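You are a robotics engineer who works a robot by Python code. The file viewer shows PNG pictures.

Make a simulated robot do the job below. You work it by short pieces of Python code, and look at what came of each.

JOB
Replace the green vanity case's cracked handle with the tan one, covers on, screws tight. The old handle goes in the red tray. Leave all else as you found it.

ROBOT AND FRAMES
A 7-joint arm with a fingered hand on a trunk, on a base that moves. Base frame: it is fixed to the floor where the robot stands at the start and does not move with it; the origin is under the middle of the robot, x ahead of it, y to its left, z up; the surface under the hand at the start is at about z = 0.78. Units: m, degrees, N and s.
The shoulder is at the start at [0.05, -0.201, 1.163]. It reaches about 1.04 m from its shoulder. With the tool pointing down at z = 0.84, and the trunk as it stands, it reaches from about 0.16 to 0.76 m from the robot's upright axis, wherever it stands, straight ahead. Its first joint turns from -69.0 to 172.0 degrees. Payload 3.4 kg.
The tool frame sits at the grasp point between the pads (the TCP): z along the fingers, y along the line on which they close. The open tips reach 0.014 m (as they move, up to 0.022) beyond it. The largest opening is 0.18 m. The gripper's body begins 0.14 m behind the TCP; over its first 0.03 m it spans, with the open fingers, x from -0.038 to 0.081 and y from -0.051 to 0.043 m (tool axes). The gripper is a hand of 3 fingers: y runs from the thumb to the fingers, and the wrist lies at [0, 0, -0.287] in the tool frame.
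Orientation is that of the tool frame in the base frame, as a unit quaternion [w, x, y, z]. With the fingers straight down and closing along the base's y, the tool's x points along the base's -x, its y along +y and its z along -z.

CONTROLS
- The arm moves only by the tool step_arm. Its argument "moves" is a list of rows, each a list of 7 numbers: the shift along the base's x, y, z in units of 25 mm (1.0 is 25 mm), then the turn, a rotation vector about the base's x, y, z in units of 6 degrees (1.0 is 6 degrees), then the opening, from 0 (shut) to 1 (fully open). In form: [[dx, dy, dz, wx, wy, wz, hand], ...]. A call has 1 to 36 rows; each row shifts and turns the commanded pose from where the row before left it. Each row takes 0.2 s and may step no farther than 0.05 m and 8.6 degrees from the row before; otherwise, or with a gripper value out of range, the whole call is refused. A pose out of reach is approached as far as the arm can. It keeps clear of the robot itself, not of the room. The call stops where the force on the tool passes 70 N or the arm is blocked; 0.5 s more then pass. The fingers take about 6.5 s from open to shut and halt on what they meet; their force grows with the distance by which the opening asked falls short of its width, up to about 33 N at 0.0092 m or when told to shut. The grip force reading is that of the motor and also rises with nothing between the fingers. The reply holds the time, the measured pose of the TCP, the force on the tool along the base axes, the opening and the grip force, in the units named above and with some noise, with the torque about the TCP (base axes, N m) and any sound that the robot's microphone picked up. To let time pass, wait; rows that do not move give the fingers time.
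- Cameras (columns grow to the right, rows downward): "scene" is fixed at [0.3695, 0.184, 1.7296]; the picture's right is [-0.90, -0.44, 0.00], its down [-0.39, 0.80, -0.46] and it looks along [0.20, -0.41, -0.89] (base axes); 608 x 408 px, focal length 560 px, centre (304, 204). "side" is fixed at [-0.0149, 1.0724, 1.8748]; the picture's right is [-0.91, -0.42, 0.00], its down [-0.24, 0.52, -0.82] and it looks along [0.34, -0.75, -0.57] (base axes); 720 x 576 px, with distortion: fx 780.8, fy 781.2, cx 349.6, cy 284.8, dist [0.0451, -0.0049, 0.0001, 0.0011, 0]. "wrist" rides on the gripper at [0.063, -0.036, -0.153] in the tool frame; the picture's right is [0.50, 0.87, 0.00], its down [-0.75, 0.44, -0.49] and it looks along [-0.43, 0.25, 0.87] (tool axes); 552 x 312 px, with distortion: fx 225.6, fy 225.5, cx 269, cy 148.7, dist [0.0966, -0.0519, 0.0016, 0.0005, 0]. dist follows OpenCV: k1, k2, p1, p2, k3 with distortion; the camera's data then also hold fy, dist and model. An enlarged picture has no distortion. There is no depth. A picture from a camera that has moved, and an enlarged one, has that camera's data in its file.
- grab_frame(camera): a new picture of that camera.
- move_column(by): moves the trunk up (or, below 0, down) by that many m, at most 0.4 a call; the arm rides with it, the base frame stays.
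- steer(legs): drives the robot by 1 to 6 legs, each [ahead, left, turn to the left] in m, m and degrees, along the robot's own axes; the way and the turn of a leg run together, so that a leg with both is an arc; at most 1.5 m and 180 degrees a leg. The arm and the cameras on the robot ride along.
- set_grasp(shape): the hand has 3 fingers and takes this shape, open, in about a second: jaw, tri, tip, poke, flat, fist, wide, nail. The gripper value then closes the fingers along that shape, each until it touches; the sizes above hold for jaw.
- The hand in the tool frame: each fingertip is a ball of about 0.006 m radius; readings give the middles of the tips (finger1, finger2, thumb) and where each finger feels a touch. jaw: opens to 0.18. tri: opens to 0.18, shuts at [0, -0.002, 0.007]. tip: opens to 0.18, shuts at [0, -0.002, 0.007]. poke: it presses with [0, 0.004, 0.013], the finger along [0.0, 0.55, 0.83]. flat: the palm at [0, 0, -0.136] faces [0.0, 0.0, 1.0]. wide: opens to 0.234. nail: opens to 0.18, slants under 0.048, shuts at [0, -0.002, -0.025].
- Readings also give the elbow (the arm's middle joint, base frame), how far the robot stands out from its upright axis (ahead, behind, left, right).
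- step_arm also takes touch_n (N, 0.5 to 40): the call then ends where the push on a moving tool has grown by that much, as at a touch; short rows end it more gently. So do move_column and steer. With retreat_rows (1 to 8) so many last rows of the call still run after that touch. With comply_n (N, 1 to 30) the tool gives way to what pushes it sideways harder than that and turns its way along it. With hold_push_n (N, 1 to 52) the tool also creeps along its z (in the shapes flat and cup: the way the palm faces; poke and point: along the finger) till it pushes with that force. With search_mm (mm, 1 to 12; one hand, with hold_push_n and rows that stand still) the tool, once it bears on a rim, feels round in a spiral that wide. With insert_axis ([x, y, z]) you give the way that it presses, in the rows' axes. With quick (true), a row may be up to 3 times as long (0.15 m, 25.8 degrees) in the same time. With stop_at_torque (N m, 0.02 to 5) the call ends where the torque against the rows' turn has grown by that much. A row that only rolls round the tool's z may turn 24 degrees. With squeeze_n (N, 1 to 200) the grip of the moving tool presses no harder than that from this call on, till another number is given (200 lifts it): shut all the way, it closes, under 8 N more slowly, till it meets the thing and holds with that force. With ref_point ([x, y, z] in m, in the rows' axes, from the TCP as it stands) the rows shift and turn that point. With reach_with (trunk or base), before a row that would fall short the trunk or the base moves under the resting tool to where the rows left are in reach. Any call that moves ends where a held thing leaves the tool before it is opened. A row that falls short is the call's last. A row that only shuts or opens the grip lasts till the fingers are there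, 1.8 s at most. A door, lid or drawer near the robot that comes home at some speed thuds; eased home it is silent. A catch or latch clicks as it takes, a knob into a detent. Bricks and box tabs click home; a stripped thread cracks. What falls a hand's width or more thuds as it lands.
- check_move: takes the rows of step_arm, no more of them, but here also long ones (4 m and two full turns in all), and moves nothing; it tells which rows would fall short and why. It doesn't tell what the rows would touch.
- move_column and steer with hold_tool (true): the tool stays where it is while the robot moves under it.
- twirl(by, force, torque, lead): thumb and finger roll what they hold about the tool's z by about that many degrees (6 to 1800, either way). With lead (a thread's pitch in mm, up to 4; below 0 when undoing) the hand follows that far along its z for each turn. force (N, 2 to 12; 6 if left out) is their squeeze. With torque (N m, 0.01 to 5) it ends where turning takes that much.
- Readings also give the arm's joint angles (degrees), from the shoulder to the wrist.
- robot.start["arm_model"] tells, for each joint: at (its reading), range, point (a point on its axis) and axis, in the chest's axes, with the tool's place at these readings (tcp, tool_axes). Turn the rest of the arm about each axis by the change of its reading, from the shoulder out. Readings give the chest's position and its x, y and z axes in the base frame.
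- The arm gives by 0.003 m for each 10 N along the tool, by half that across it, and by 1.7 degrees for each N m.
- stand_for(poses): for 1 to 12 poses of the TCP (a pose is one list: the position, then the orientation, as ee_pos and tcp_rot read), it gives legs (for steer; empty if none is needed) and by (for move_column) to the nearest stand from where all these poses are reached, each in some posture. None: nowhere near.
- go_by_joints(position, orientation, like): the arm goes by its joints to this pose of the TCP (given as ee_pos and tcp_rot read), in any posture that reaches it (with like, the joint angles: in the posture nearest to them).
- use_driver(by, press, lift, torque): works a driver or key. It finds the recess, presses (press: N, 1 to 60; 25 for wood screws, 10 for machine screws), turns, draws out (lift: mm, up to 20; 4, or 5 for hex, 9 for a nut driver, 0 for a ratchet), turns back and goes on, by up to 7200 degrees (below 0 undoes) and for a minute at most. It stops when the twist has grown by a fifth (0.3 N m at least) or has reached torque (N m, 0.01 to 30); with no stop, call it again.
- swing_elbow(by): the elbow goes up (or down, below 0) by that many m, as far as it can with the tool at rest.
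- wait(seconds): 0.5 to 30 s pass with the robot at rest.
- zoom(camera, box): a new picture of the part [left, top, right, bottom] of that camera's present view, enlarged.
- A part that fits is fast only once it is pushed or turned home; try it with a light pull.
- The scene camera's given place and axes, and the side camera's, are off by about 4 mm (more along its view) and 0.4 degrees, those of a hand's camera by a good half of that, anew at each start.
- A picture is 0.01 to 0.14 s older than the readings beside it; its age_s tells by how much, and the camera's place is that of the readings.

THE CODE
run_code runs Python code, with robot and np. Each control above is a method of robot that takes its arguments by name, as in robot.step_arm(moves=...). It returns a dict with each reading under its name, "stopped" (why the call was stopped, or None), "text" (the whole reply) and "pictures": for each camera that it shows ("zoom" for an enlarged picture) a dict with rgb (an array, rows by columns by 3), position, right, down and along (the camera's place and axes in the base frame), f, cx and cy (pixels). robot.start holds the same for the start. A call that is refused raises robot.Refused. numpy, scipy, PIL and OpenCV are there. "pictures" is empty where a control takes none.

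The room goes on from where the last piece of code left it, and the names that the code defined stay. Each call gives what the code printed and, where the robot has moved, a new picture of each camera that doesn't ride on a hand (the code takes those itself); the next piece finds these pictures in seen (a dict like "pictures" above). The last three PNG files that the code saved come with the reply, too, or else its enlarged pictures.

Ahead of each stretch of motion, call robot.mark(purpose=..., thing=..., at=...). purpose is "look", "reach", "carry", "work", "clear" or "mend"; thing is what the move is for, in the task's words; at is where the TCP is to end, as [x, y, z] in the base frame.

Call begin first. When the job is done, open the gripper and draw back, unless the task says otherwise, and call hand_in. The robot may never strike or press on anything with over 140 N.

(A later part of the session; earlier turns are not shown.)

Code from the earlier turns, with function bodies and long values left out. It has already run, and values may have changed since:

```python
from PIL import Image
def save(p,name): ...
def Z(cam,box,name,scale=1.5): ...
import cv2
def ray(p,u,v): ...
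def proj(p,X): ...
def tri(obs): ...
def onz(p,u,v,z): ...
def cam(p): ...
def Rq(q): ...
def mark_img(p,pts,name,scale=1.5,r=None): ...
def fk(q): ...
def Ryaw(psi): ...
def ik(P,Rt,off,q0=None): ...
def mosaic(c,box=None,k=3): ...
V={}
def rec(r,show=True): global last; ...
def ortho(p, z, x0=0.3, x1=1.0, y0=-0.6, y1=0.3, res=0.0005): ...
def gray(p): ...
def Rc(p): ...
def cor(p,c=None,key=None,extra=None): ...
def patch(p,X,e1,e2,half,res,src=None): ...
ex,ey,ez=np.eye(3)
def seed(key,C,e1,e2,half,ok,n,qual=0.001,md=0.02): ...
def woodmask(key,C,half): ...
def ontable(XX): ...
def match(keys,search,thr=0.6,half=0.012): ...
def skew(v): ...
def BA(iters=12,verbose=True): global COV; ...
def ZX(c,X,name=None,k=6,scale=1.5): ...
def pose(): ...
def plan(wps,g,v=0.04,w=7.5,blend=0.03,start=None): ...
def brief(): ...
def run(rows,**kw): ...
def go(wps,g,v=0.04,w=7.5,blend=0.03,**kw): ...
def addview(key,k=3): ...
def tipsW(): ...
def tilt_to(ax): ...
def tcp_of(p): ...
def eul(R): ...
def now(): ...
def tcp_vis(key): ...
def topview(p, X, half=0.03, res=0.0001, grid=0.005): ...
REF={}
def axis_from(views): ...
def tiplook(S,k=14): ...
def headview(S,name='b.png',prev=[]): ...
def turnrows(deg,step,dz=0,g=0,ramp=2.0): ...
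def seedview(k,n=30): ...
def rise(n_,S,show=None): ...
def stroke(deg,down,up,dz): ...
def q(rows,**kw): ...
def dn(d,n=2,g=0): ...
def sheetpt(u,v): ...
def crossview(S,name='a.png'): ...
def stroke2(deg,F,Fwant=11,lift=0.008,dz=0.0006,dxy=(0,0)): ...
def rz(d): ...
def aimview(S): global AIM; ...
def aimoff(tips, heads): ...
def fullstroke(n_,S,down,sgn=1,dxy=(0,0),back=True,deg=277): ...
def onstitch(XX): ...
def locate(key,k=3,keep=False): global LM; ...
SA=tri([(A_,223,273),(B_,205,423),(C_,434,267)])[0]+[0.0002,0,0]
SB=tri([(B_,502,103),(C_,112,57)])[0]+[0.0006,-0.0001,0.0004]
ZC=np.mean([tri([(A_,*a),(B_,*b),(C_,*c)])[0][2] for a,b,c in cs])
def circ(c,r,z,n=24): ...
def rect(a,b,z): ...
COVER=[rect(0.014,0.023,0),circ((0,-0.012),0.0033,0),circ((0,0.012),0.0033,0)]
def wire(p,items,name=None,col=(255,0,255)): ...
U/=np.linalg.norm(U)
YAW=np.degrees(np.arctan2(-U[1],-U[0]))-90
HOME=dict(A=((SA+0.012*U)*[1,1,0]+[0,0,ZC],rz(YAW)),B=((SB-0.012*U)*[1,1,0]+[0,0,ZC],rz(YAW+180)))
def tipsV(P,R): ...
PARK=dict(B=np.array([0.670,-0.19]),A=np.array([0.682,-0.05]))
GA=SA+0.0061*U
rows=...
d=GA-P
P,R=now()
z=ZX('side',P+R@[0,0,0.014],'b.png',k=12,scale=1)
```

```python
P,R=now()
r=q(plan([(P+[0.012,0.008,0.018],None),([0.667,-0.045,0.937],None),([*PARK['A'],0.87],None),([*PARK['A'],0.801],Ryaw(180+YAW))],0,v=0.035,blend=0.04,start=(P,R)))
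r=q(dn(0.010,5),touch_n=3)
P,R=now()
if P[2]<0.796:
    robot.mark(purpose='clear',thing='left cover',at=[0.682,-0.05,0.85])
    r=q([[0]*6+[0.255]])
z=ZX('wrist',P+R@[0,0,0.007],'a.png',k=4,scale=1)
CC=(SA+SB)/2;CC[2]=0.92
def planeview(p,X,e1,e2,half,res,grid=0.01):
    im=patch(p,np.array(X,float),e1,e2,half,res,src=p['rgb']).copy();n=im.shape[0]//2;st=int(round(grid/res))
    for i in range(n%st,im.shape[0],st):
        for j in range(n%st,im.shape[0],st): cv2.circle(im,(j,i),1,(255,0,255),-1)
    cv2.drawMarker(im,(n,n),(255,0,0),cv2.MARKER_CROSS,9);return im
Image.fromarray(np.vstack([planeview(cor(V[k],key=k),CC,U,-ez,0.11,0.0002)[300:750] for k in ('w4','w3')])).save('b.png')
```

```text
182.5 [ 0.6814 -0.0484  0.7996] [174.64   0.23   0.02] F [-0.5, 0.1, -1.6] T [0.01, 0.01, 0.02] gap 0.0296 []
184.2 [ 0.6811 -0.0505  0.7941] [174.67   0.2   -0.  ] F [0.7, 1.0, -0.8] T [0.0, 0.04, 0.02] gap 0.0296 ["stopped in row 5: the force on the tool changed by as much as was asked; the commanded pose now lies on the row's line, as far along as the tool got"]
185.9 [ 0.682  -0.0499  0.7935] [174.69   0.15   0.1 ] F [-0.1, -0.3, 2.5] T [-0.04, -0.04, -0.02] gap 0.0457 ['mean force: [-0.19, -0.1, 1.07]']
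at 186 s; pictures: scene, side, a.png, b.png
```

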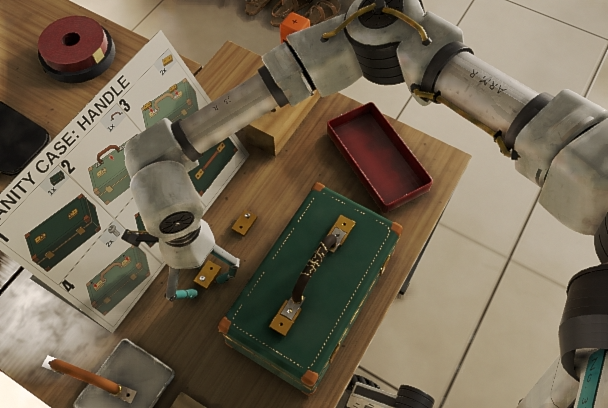

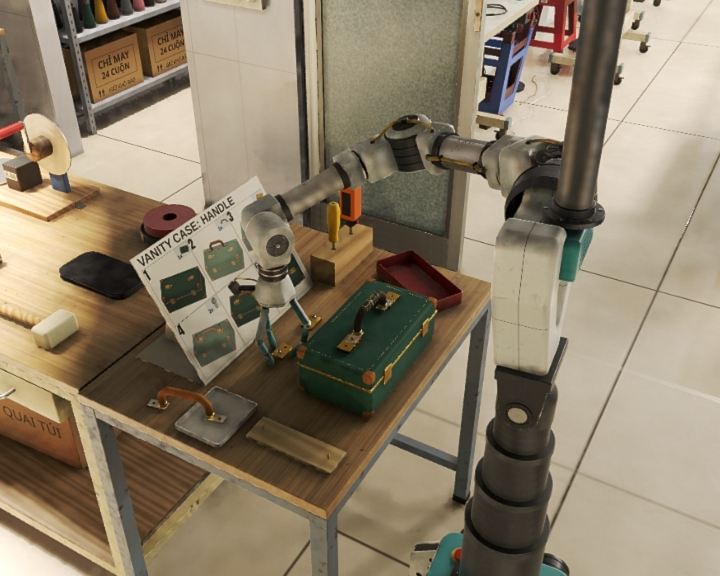

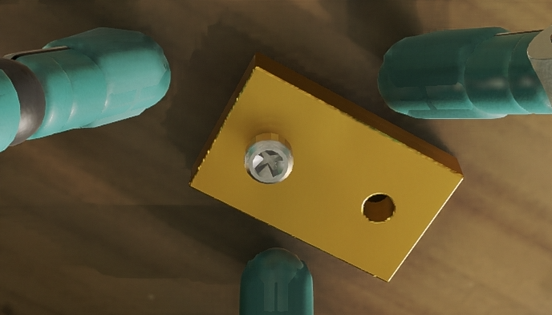

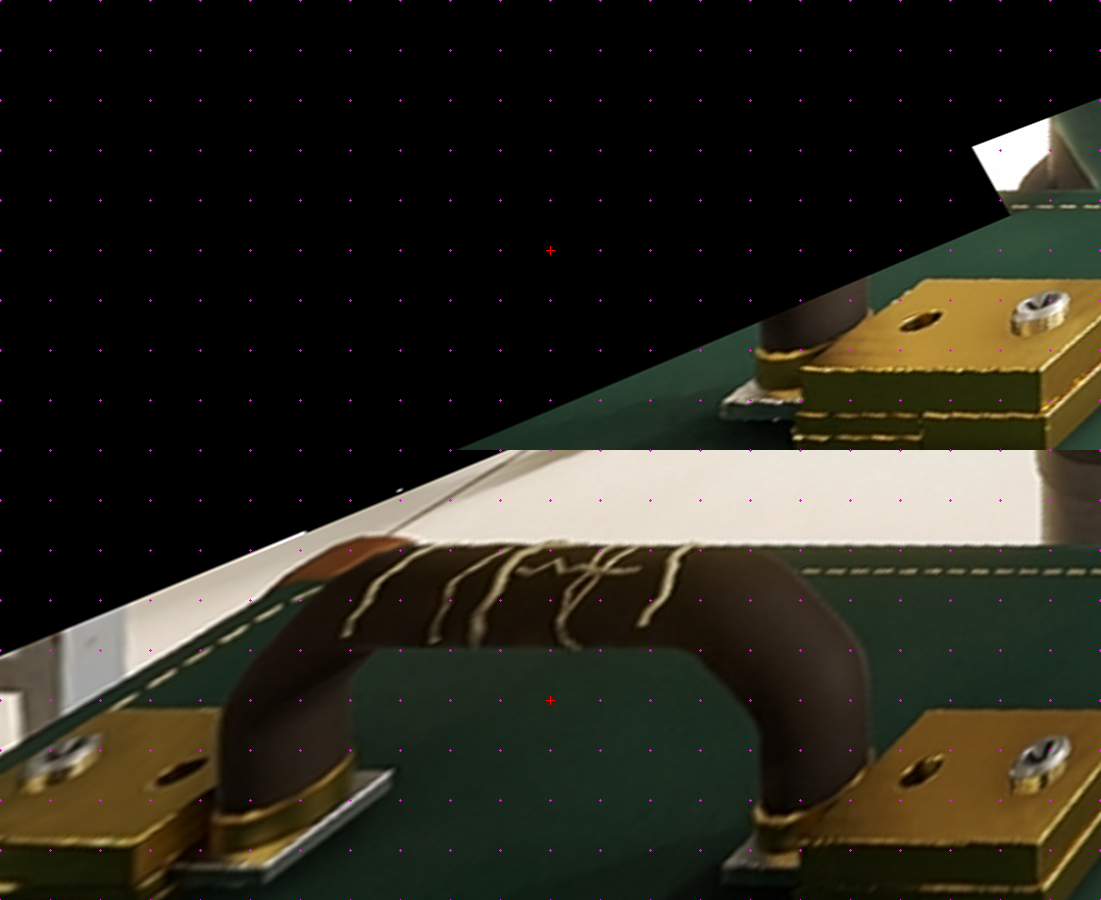

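```python
BAR=(SA+SB)/2;BAR[2]=0.9408
psi=150+YAW;fd=np.array([np.cos(np.radians(psi+30)),np.sin(np.radians(psi+30)),0])
GH=BAR-0.0044*fd+[0,0,0.0068]
P,R=now()
robot.mark(purpose='reach',thing='cracked handle',at=[float(x) for x in GH])
rows=plan([(P+[0,0,0.06],None),([0.66,-0.06,0.995],Ryaw(165)),(GH+[0,0,0.05],Ryaw(psi)),(GH,None)],0.235,v=0.04,blend=0.04,start=(P,R))
r=q([x[:6]+[0.255] for x in rows[:3]]+rows[3:]+[[0]*6+[0.235]])
P,R=locate('w13');print(GH-P);save(V['w13'],'a.png')
Image.fromarray(np.hstack([topview(cor(V[k],key=k),[0.49,-0.42,0.815],0.13,0.0004,0.01) for k in ('sc2','w3')])).save('b.png')
```

```text
188.9 [ 0.4978 -0.1101  0.9467] [145.15  -0.18  -0.28] F [-0.2, 0.6, 0.0] T [0.01, 0.0, -0.04] gap 0.0418 []
w13 n 29 med px 0.07 vis [ 0.499  -0.1106  0.9471] [145.13  -0.11  -0.24] corr [ 0.5 -1.3 -1.  -1.1 -0.6 -0. ]
[0.0001 0.0001 0.0005]
at 189 s; pictures: scene, side, a.png, b.png
```

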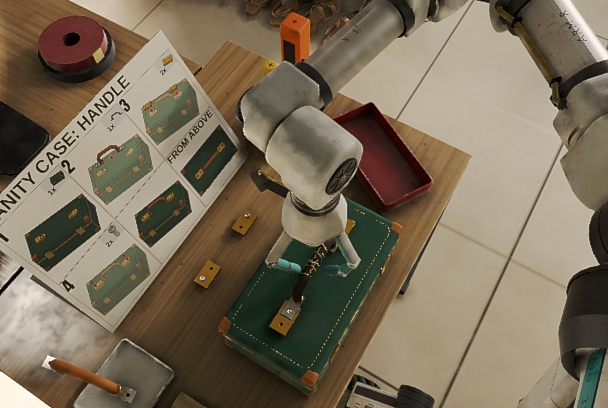

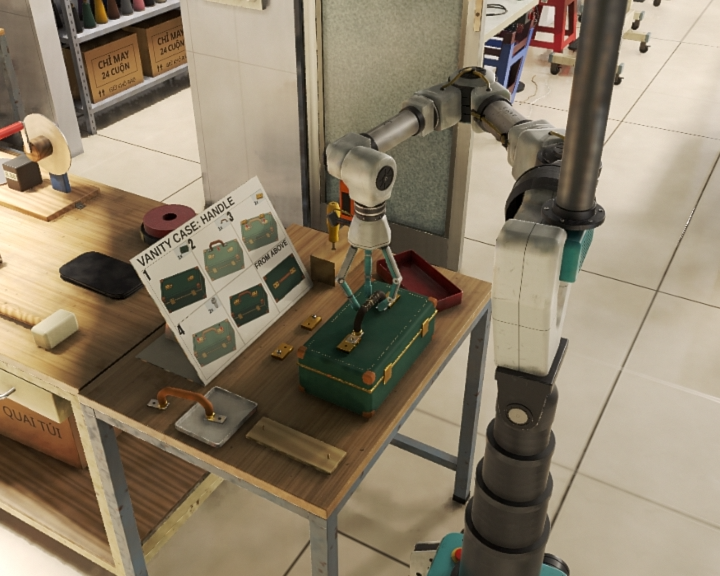

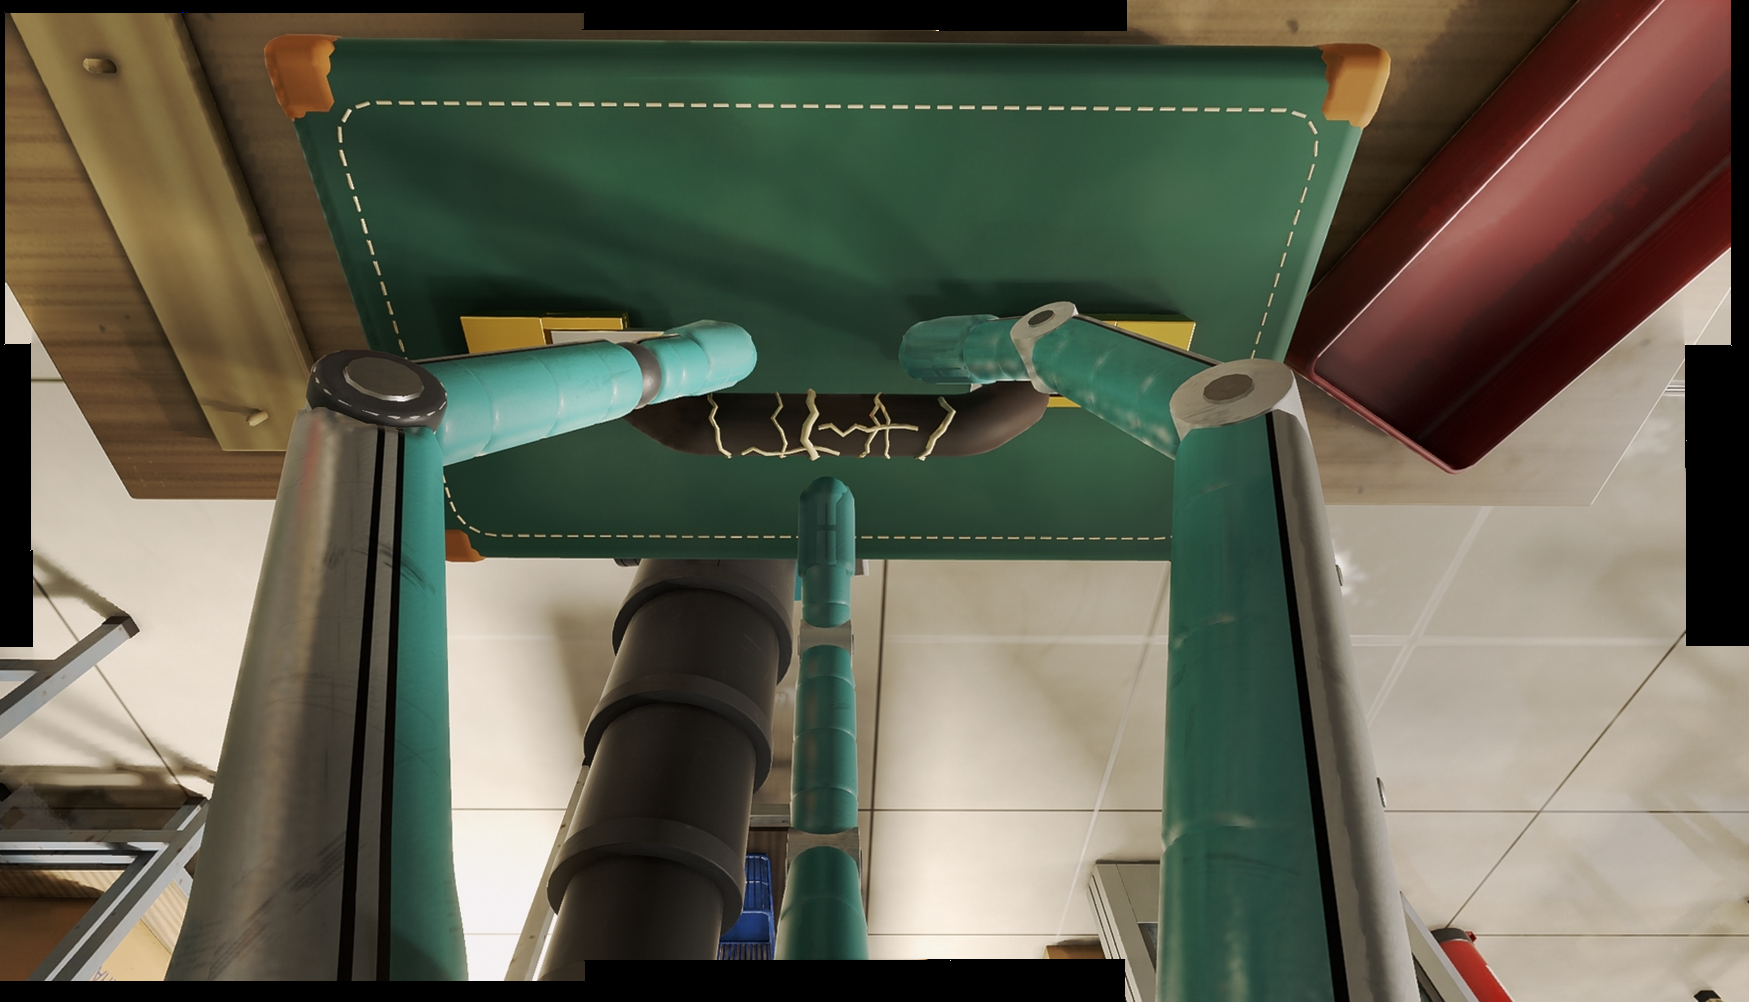

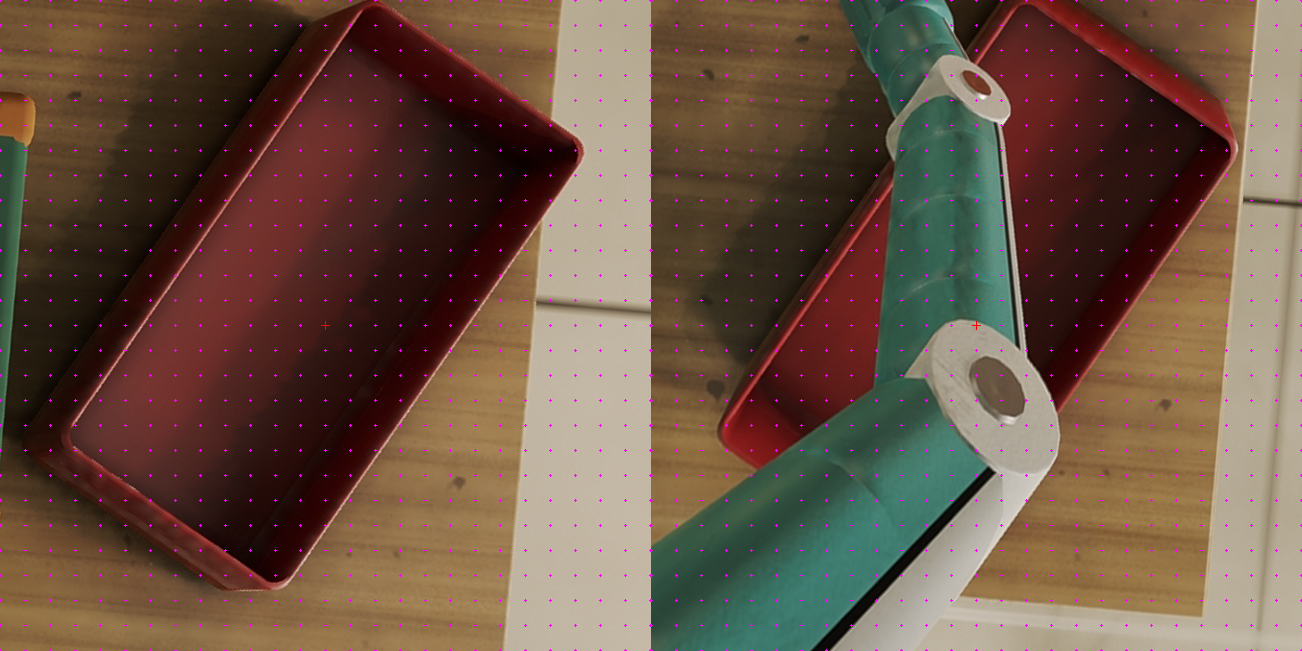

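```python
r=q([[0]*7],squeeze_n=12);brief()
robot.mark(purpose='carry',thing='cracked handle to the red tray',at=[0.505,-0.416,0.836])
r=q(dn(-0.018,4),touch_n=7);brief()
P,R=now()
z=ZX('wrist',P+R@[0,0,0.007],'a.png',k=2.5,scale=2)
z=ZX('side',P+R@[0,0,0.04],'b.png',k=6)
```

```text
191.0 [ 0.4978 -0.1098  0.9466] [145.17  -0.16  -0.26] F [-0.7, 1.7, -0.6] T [0.01, 0.03, 0.01] gap 0.0104 ['mean force: [0.03, 0.48, -0.13]']
t 191.0 P [ 0.4987 -0.1083  0.9462] yaw,ry,rx [145.2   -0.18  -0.18] F [-0.7, 1.7, -0.6] T [0.01, 0.03, 0.01] gap 0.0104 grip 12.0 STOP: None
   tips [[0.0053, 0.0023, 0.0043], [-0.0173, 0.0108, 0.0076], [0.0001, -0.0041, 0.0062]] q [95.1, 53.4, -98.4, 125.0, -91.8, 84.6, 16.5]
    mean force: [0.03, 0.48, -0.13]
    touch: [-, [-0.0133, 0.0092, 0.006], [-0.0013, -0.0022, 0.0051]]
    joints allow a turn about the tool's z of: [150.0, -180.0]
192.4 [ 0.4993 -0.1119  0.9653] [145.14  -0.08  -0.28] F [-1.2, -0.1, 0.0] T [-0.02, 0.01, -0.01] gap 0.0104 []
t 192.4 P [ 0.4993 -0.1099  0.9661] yaw,ry,rx [145.2   -0.18  -0.18] F [-1.2, -0.1, 0.0] T [-0.02, 0.01, -0.01] gap 0.0104 grip 11.5 STOP: None
   tips [[0.0053, 0.0023, 0.0043], [-0.0173, 0.0108, 0.0076], [0.0001, -0.0041, 0.0062]] q [96.6, 53.7, -97.0, 125.2, -89.6, 86.3, 16.3]
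    touch: [-, [-0.0138, 0.0101, 0.006], [-0.0012, -0.0023, 0.0058]]
    joints allow a turn about the tool's z of: [150.0, -180.0]
at 192 s; pictures: scene, side, a.png, b.png
```

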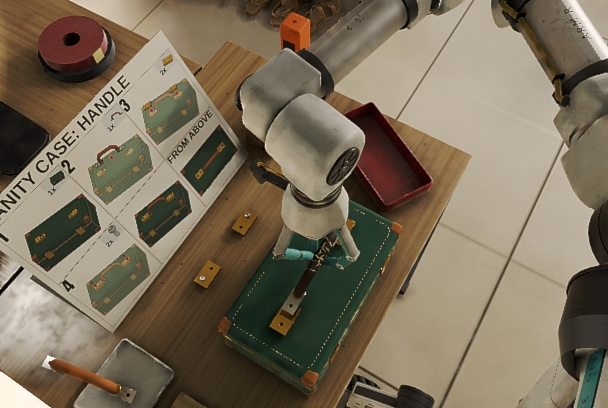

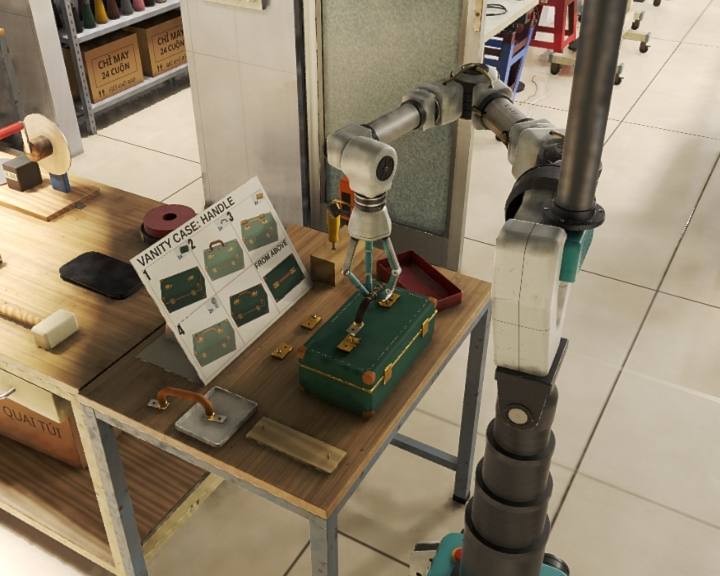

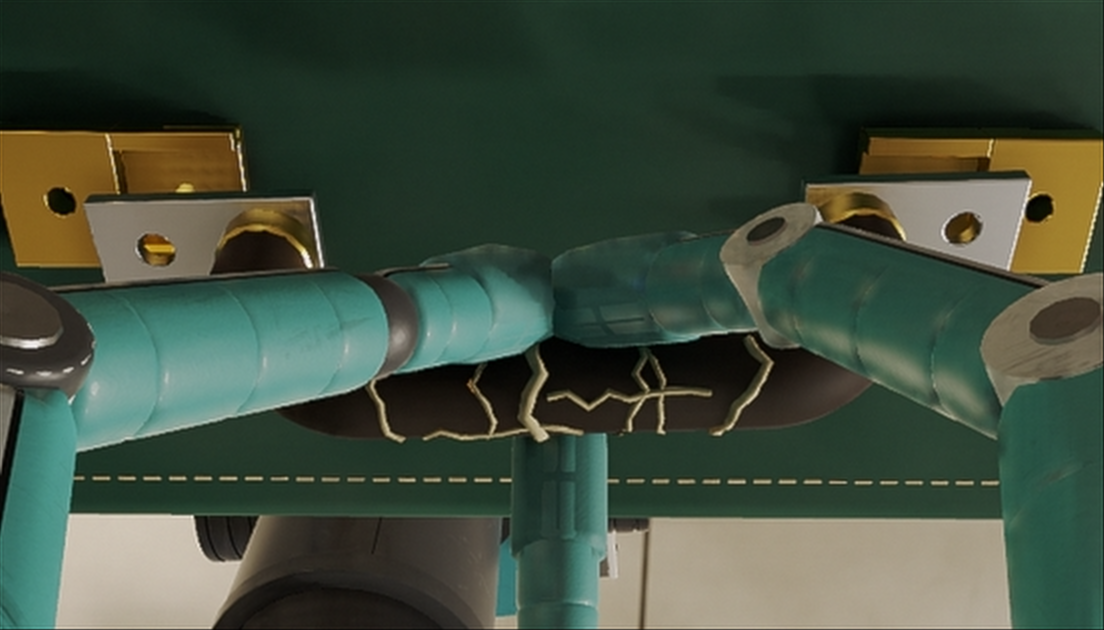

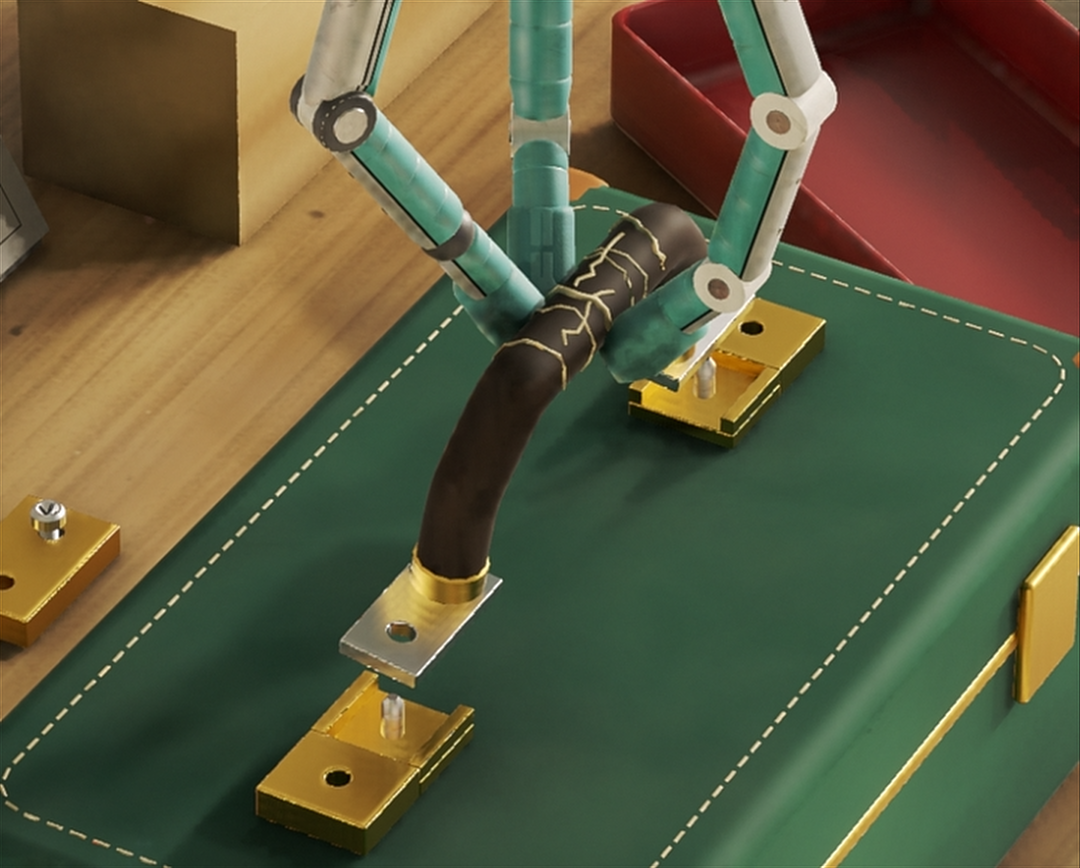

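```python
P,R=now();TR=np.array([0.5087,-0.4106])
r=q(plan([(P+[0,-0.005,0.022],None),([*TR,0.975],Ryaw(204.8)),([*TR,0.848],None)],0,v=0.03,w=6,blend=0.04,start=(P,R)))
r=q(dn(0.018,5),touch_n=3);brief()
P,R=now()
z=ZX('wrist',P+R@[0,0,0.007],'a.png',k=1.5,scale=2)
```

```text
196.3 [ 0.5102 -0.4114  0.8484] [-155.11    0.05   -0.14] F [-0.3, 0.4, 0.2] T [-0.01, 0.01, -0.03] gap 0.0104 []
198.1 [ 0.5114 -0.409   0.835 ] [-155.17   -0.01   -0.02] F [0.3, -0.4, 0.2] T [-0.01, 0.03, 0.0] gap 0.0052 ["stopped in row 5: the force on the tool changed by as much as was asked; the commanded pose now lies on the row's line, as far along as the tool got"]
t 198.1 P [ 0.5113 -0.4082  0.8359] yaw,ry,rx [-155.18    0.09   -0.14] F [0.3, -0.4, 0.2] T [-0.01, 0.03, 0.0] gap 0.0052 grip 12.2 STOP: stopped in row 5: the force on the tool changed by as much as was asked; the commanded pose now lies on the row's line, as far along as the tool got
   tips [[0.0028, 0.0054, 0.0048], [-0.007, 0.0022, 0.0038], [-0.0001, -0.0022, 0.0058]] q [80.8, 87.9, -100.0, 105.9, -96.8, 70.3, -95.4]
    joints allow a turn about the tool's z of: [260.0, -70.0]
    stopped in row 5: the force on the tool changed by as much as was asked; the commanded pose now lies on the row's line, as far along as the tool got
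at 198 s; pictures: scene, side, a.png
```

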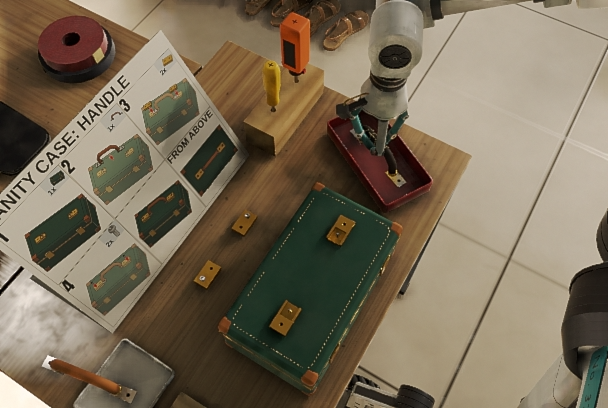

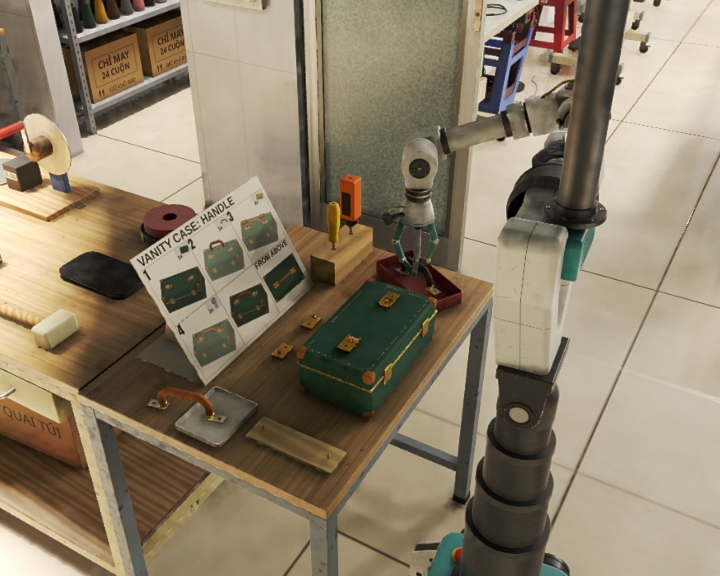

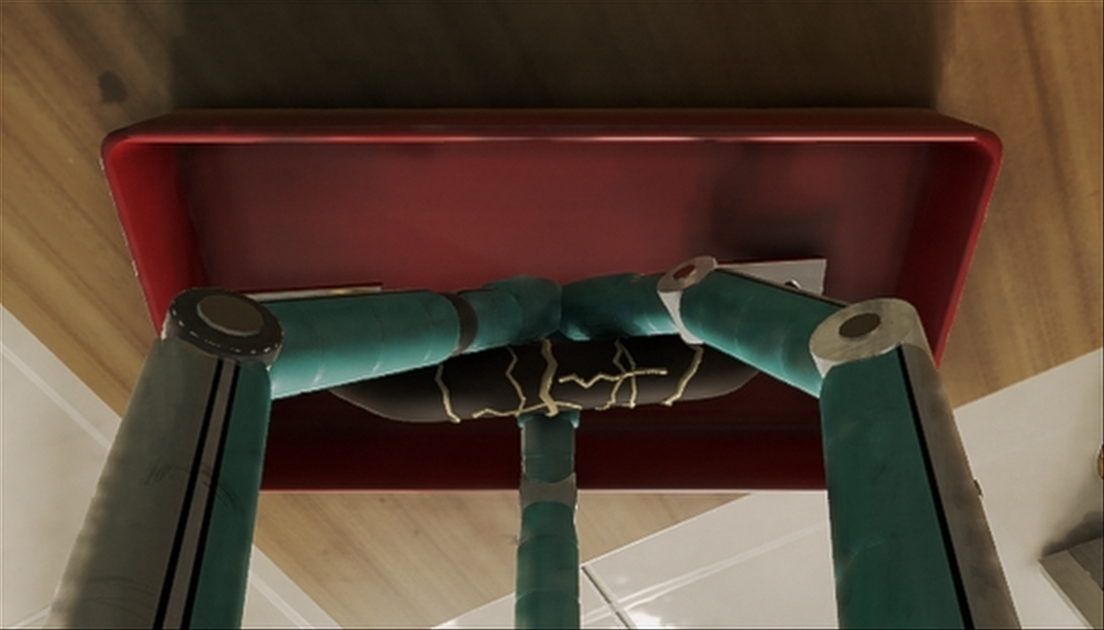

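```python
z=ZX('side',P+R@[0,0,0.02],'b.png',k=7,scale=1)
robot.mark(purpose='clear',thing='cracked handle',at=[0.51,-0.41,0.93])
r=q([[0]*6+[0.3]]);brief()
z=ZX('side',P+R@[0,0,0.02],'c.png',k=7,scale=1)
z=ZX('wrist',P+R@[0,0,0.007],'a.png',k=1.5,scale=2)
```

```text
199.2 [ 0.5115 -0.409   0.8354] [-155.18   -0.02   -0.02] F [0.0, -0.2, 0.0] T [-0.02, 0.01, 0.02] gap 0.0532 ['mean force: [-0.1, 0.09, -0.26]']
t 199.2 P [ 0.5115 -0.4082  0.8363] yaw,ry,rx [-155.18    0.09   -0.14] F [0.0, -0.2, 0.0] T [-0.02, 0.01, 0.02] gap 0.0532 grip 0.1 STOP: None
   tips [[0.0292, 0.0157, 0.0074], [-0.029, 0.0171, 0.0074], [0.0006, -0.0331, 0.0072]] q [80.8, 87.9, -100.0, 105.9, -96.8, 70.4, -95.4]
    mean force: [-0.1, 0.09, -0.26]
    joints allow a turn about the tool's z of: [260.0, -70.0]
at 199 s; pictures: scene, side, b.png, c.png, a.png
```

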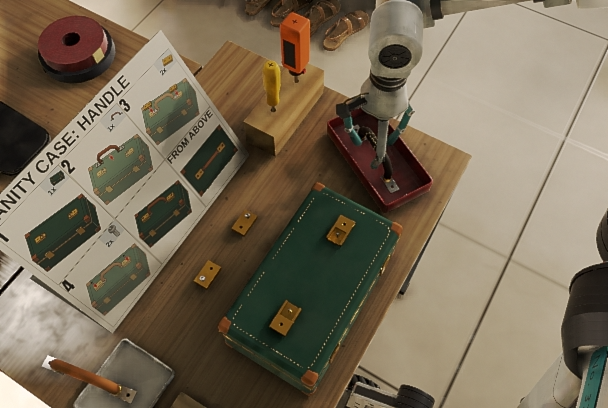

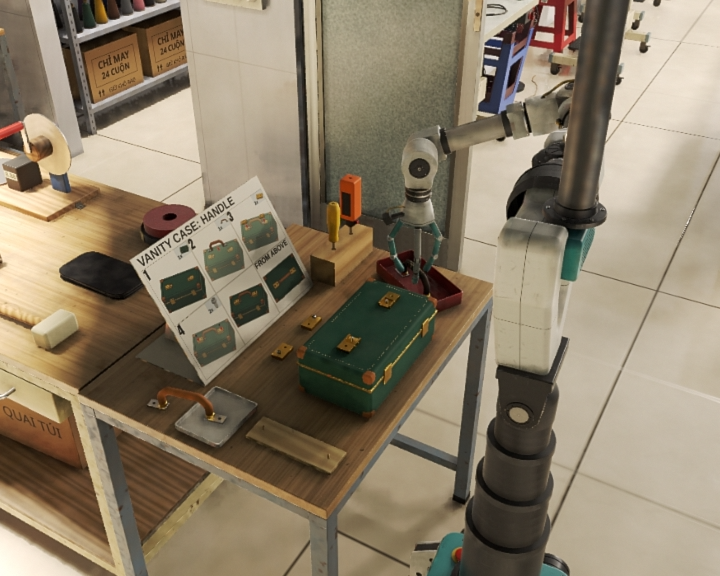

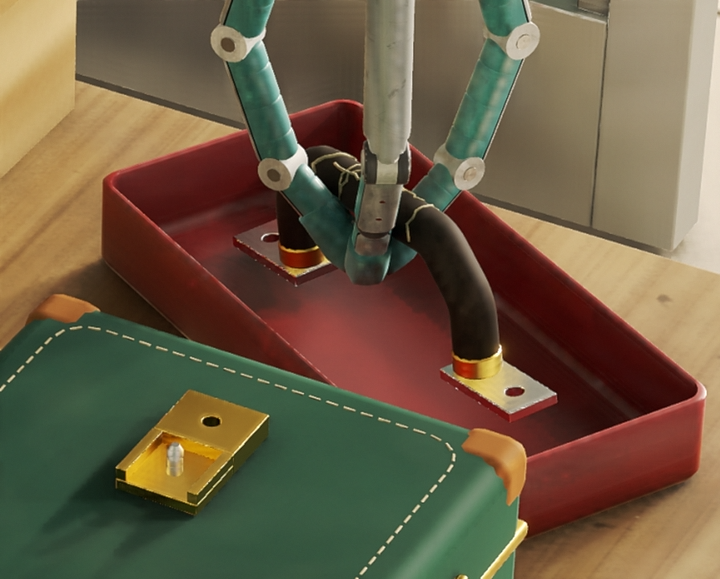

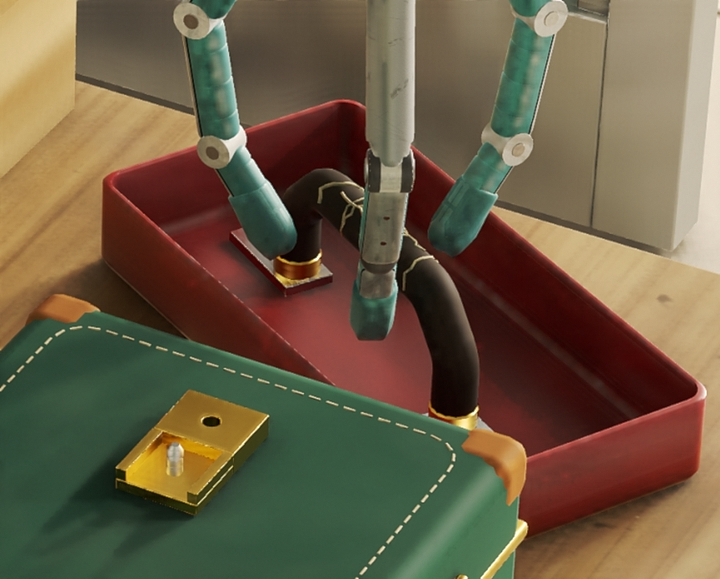

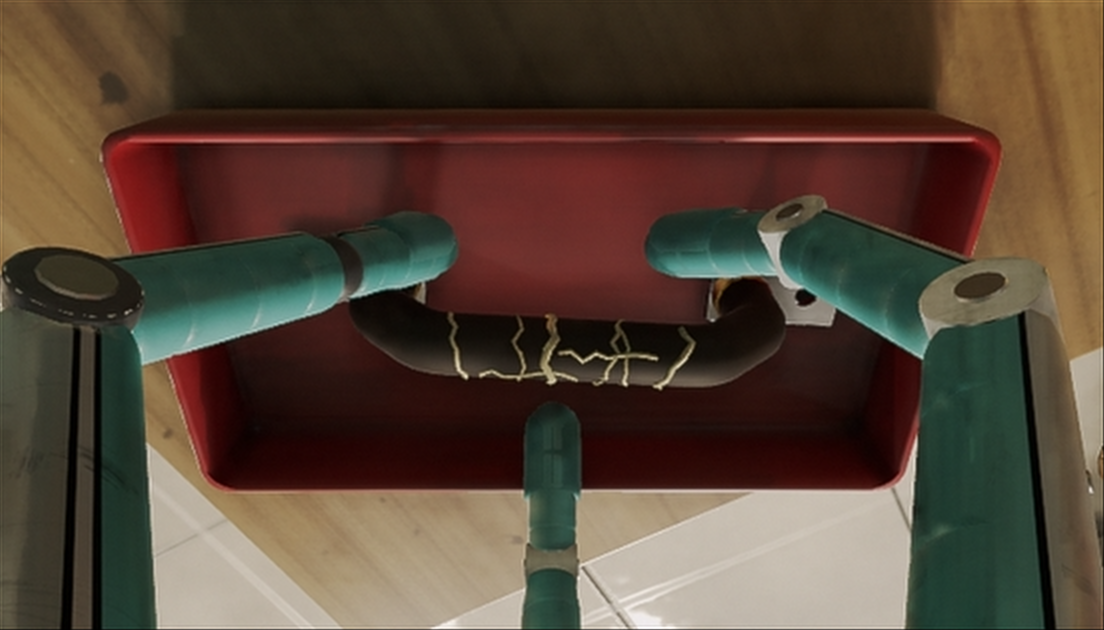

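```python
PINS=dict(A=SA+0.024*U,B=SB-0.024*U)
for n_ in 'AB':
    PINS[n_][2]=ZC-0.0033
    for c in ('scene','side'): REF['pin'+n_,c]=ZX(c,PINS[n_],k=10)
Image.fromarray(np.vstack([np.hstack([topview(cor(REF['pin'+n_,c]),PINS[n_],0.03,0.0001,0.002) for n_ in 'AB']) for c in ('scene','side')])).save('a.png')
n1=ZX('scene',[0.76,0.182,0.80],'b.png',k=5,scale=2);n2=ZX('side',[0.76,0.182,0.80],'c.png',k=7,scale=1.5)
```

```text
at 199 s; pictures: a.png, b.png, c.png
```

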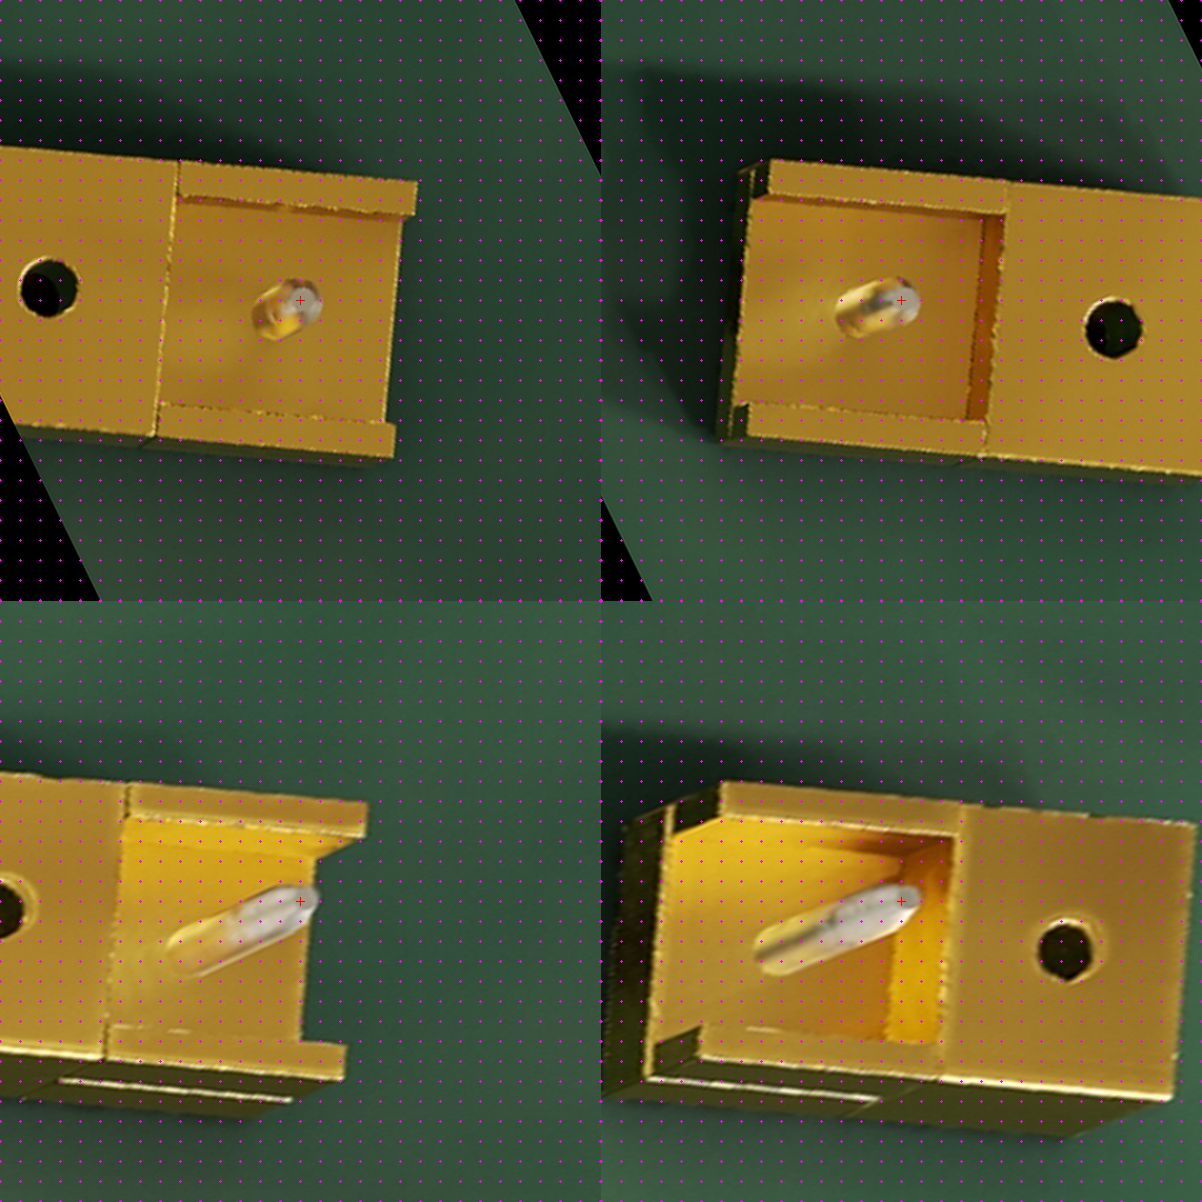

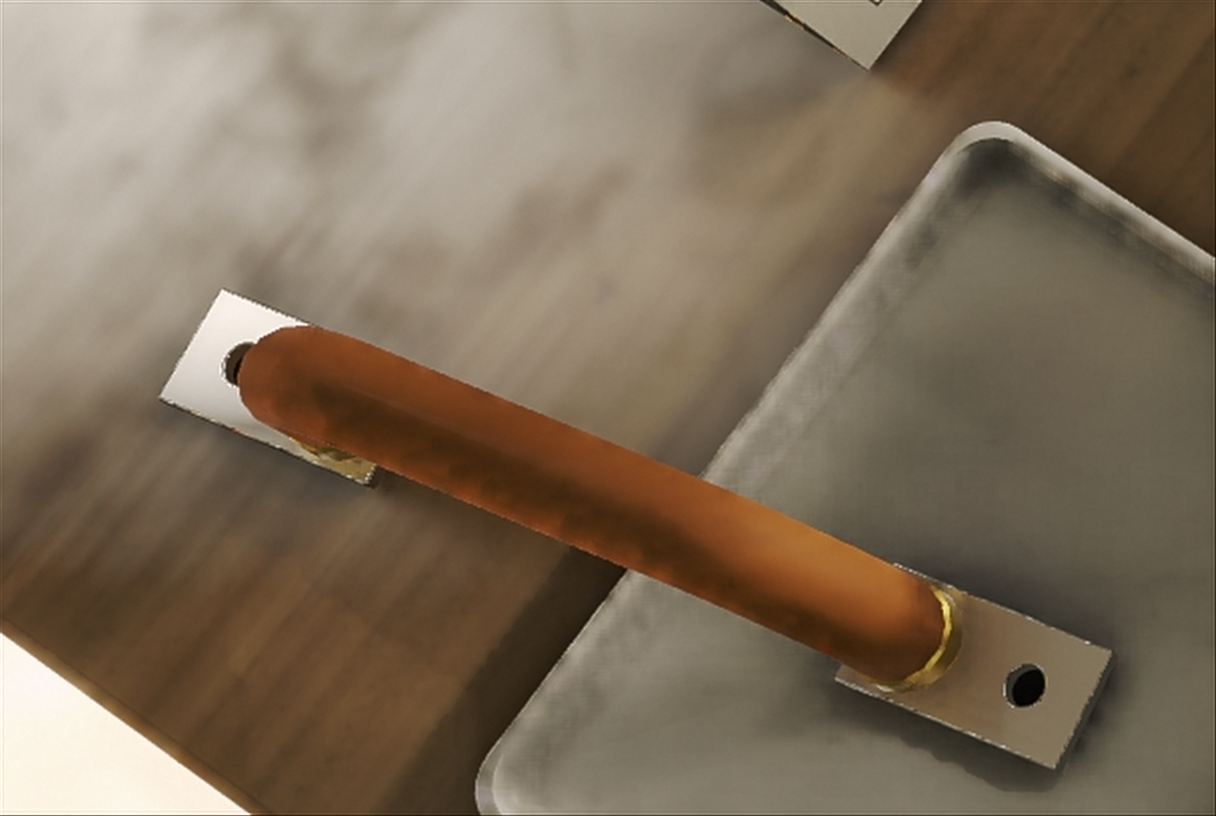

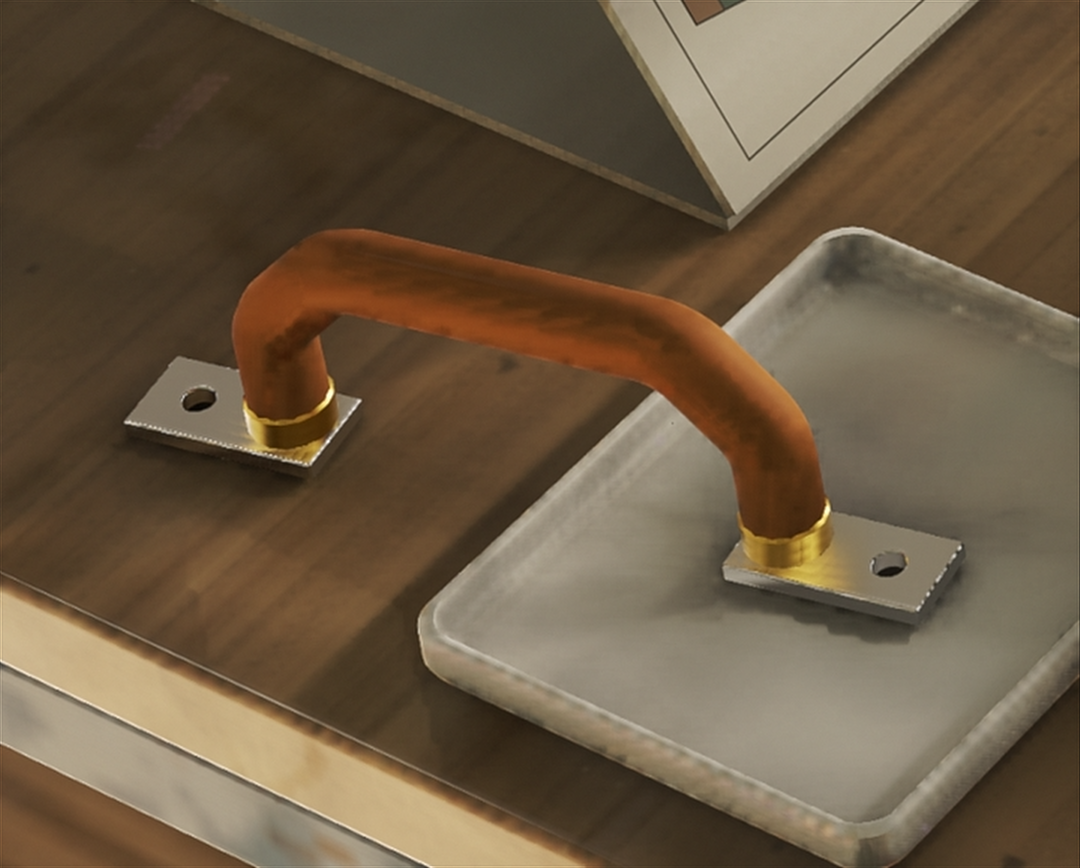

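```python
a,b=cor(n1),cor(n2)
pts={}
for k,(u1,u2) in dict(hn=((1025,685),(888.5,564)),hf=((242,364),(198,398)),c1=((1112,652),(963,543)),c2=((1056,769),(918,611)),c3=((835,677),(723,566)),c4=((222,289),(176,357)),c5=((160,398),(124,421)),c6=((369,484),(309,465))).items():
    pts[k],e=tri([(a,*u1),(b,*u2)]);print(k,pts[k],e)
hx=pts['hf']-pts['hn'];print(np.linalg.norm(hx));hx/=np.linalg.norm(hx);hy=np.cross(ez,hx);hy/=np.linalg.norm(hy);RH=np.array([hx,hy,np.cross(hx,hy)]).T;HC=(pts['hf']+pts['hn'])/2
print(np.degrees(np.arctan2(hx[1],hx[0])),np.degrees(np.arcsin(hx[2])),[RH.T@(v-HC) for v in pts.values()])
HANDLE=[circ((s*0.074,0),0.0032,0) for s in (1,-1)]+[rect(0.02,0.01,0)+[s*0.064,0,0] for s in (1,-1)]+[np.array([[-0.03,0,0.0438],[0.03,0,0.0438]])]
Image.fromarray(wire(b,[(HANDLE,HC,RH)])).save('a.png');Image.fromarray(wire(a,[(HANDLE,HC,RH)])).save('b.png')
```

```text
hn [0.6897 0.1732 0.7876] [0. 0.]
hf [0.8368 0.1876 0.7835] [0. 0.]
c1 [0.68   0.1628 0.7878] [0. 0.]
c2 [0.6777 0.1817 0.7882] [0. 0.]
c3 [0.7183 0.1856 0.7863] [0.0001 0.0001]
c4 [0.8483 0.1792 0.7825] [0.0001 0.0001]
c5 [0.8462 0.1981 0.7827] [0.0002 0.0002]
c6 [0.8059 0.1941 0.784 ] [0.0002 0.0002]
0.14791667155974572
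5.583184037691427 -1.5759530766037775 [array([-0.074,  0.   , -0.   ]), array([ 0.074, -0.   , -0.   ]), array([-0.0847, -0.0094, -0.0001]), array([-0.0851,  0.0097,  0.0003]), array([-0.0443,  0.0095, -0.0005]), array([ 0.0846, -0.0095, -0.0008]), array([ 0.0843,  0.0095, -0.0005]), array([ 0.0438,  0.0095, -0.0003])]
at 199 s; pictures: a.png, b.png
```

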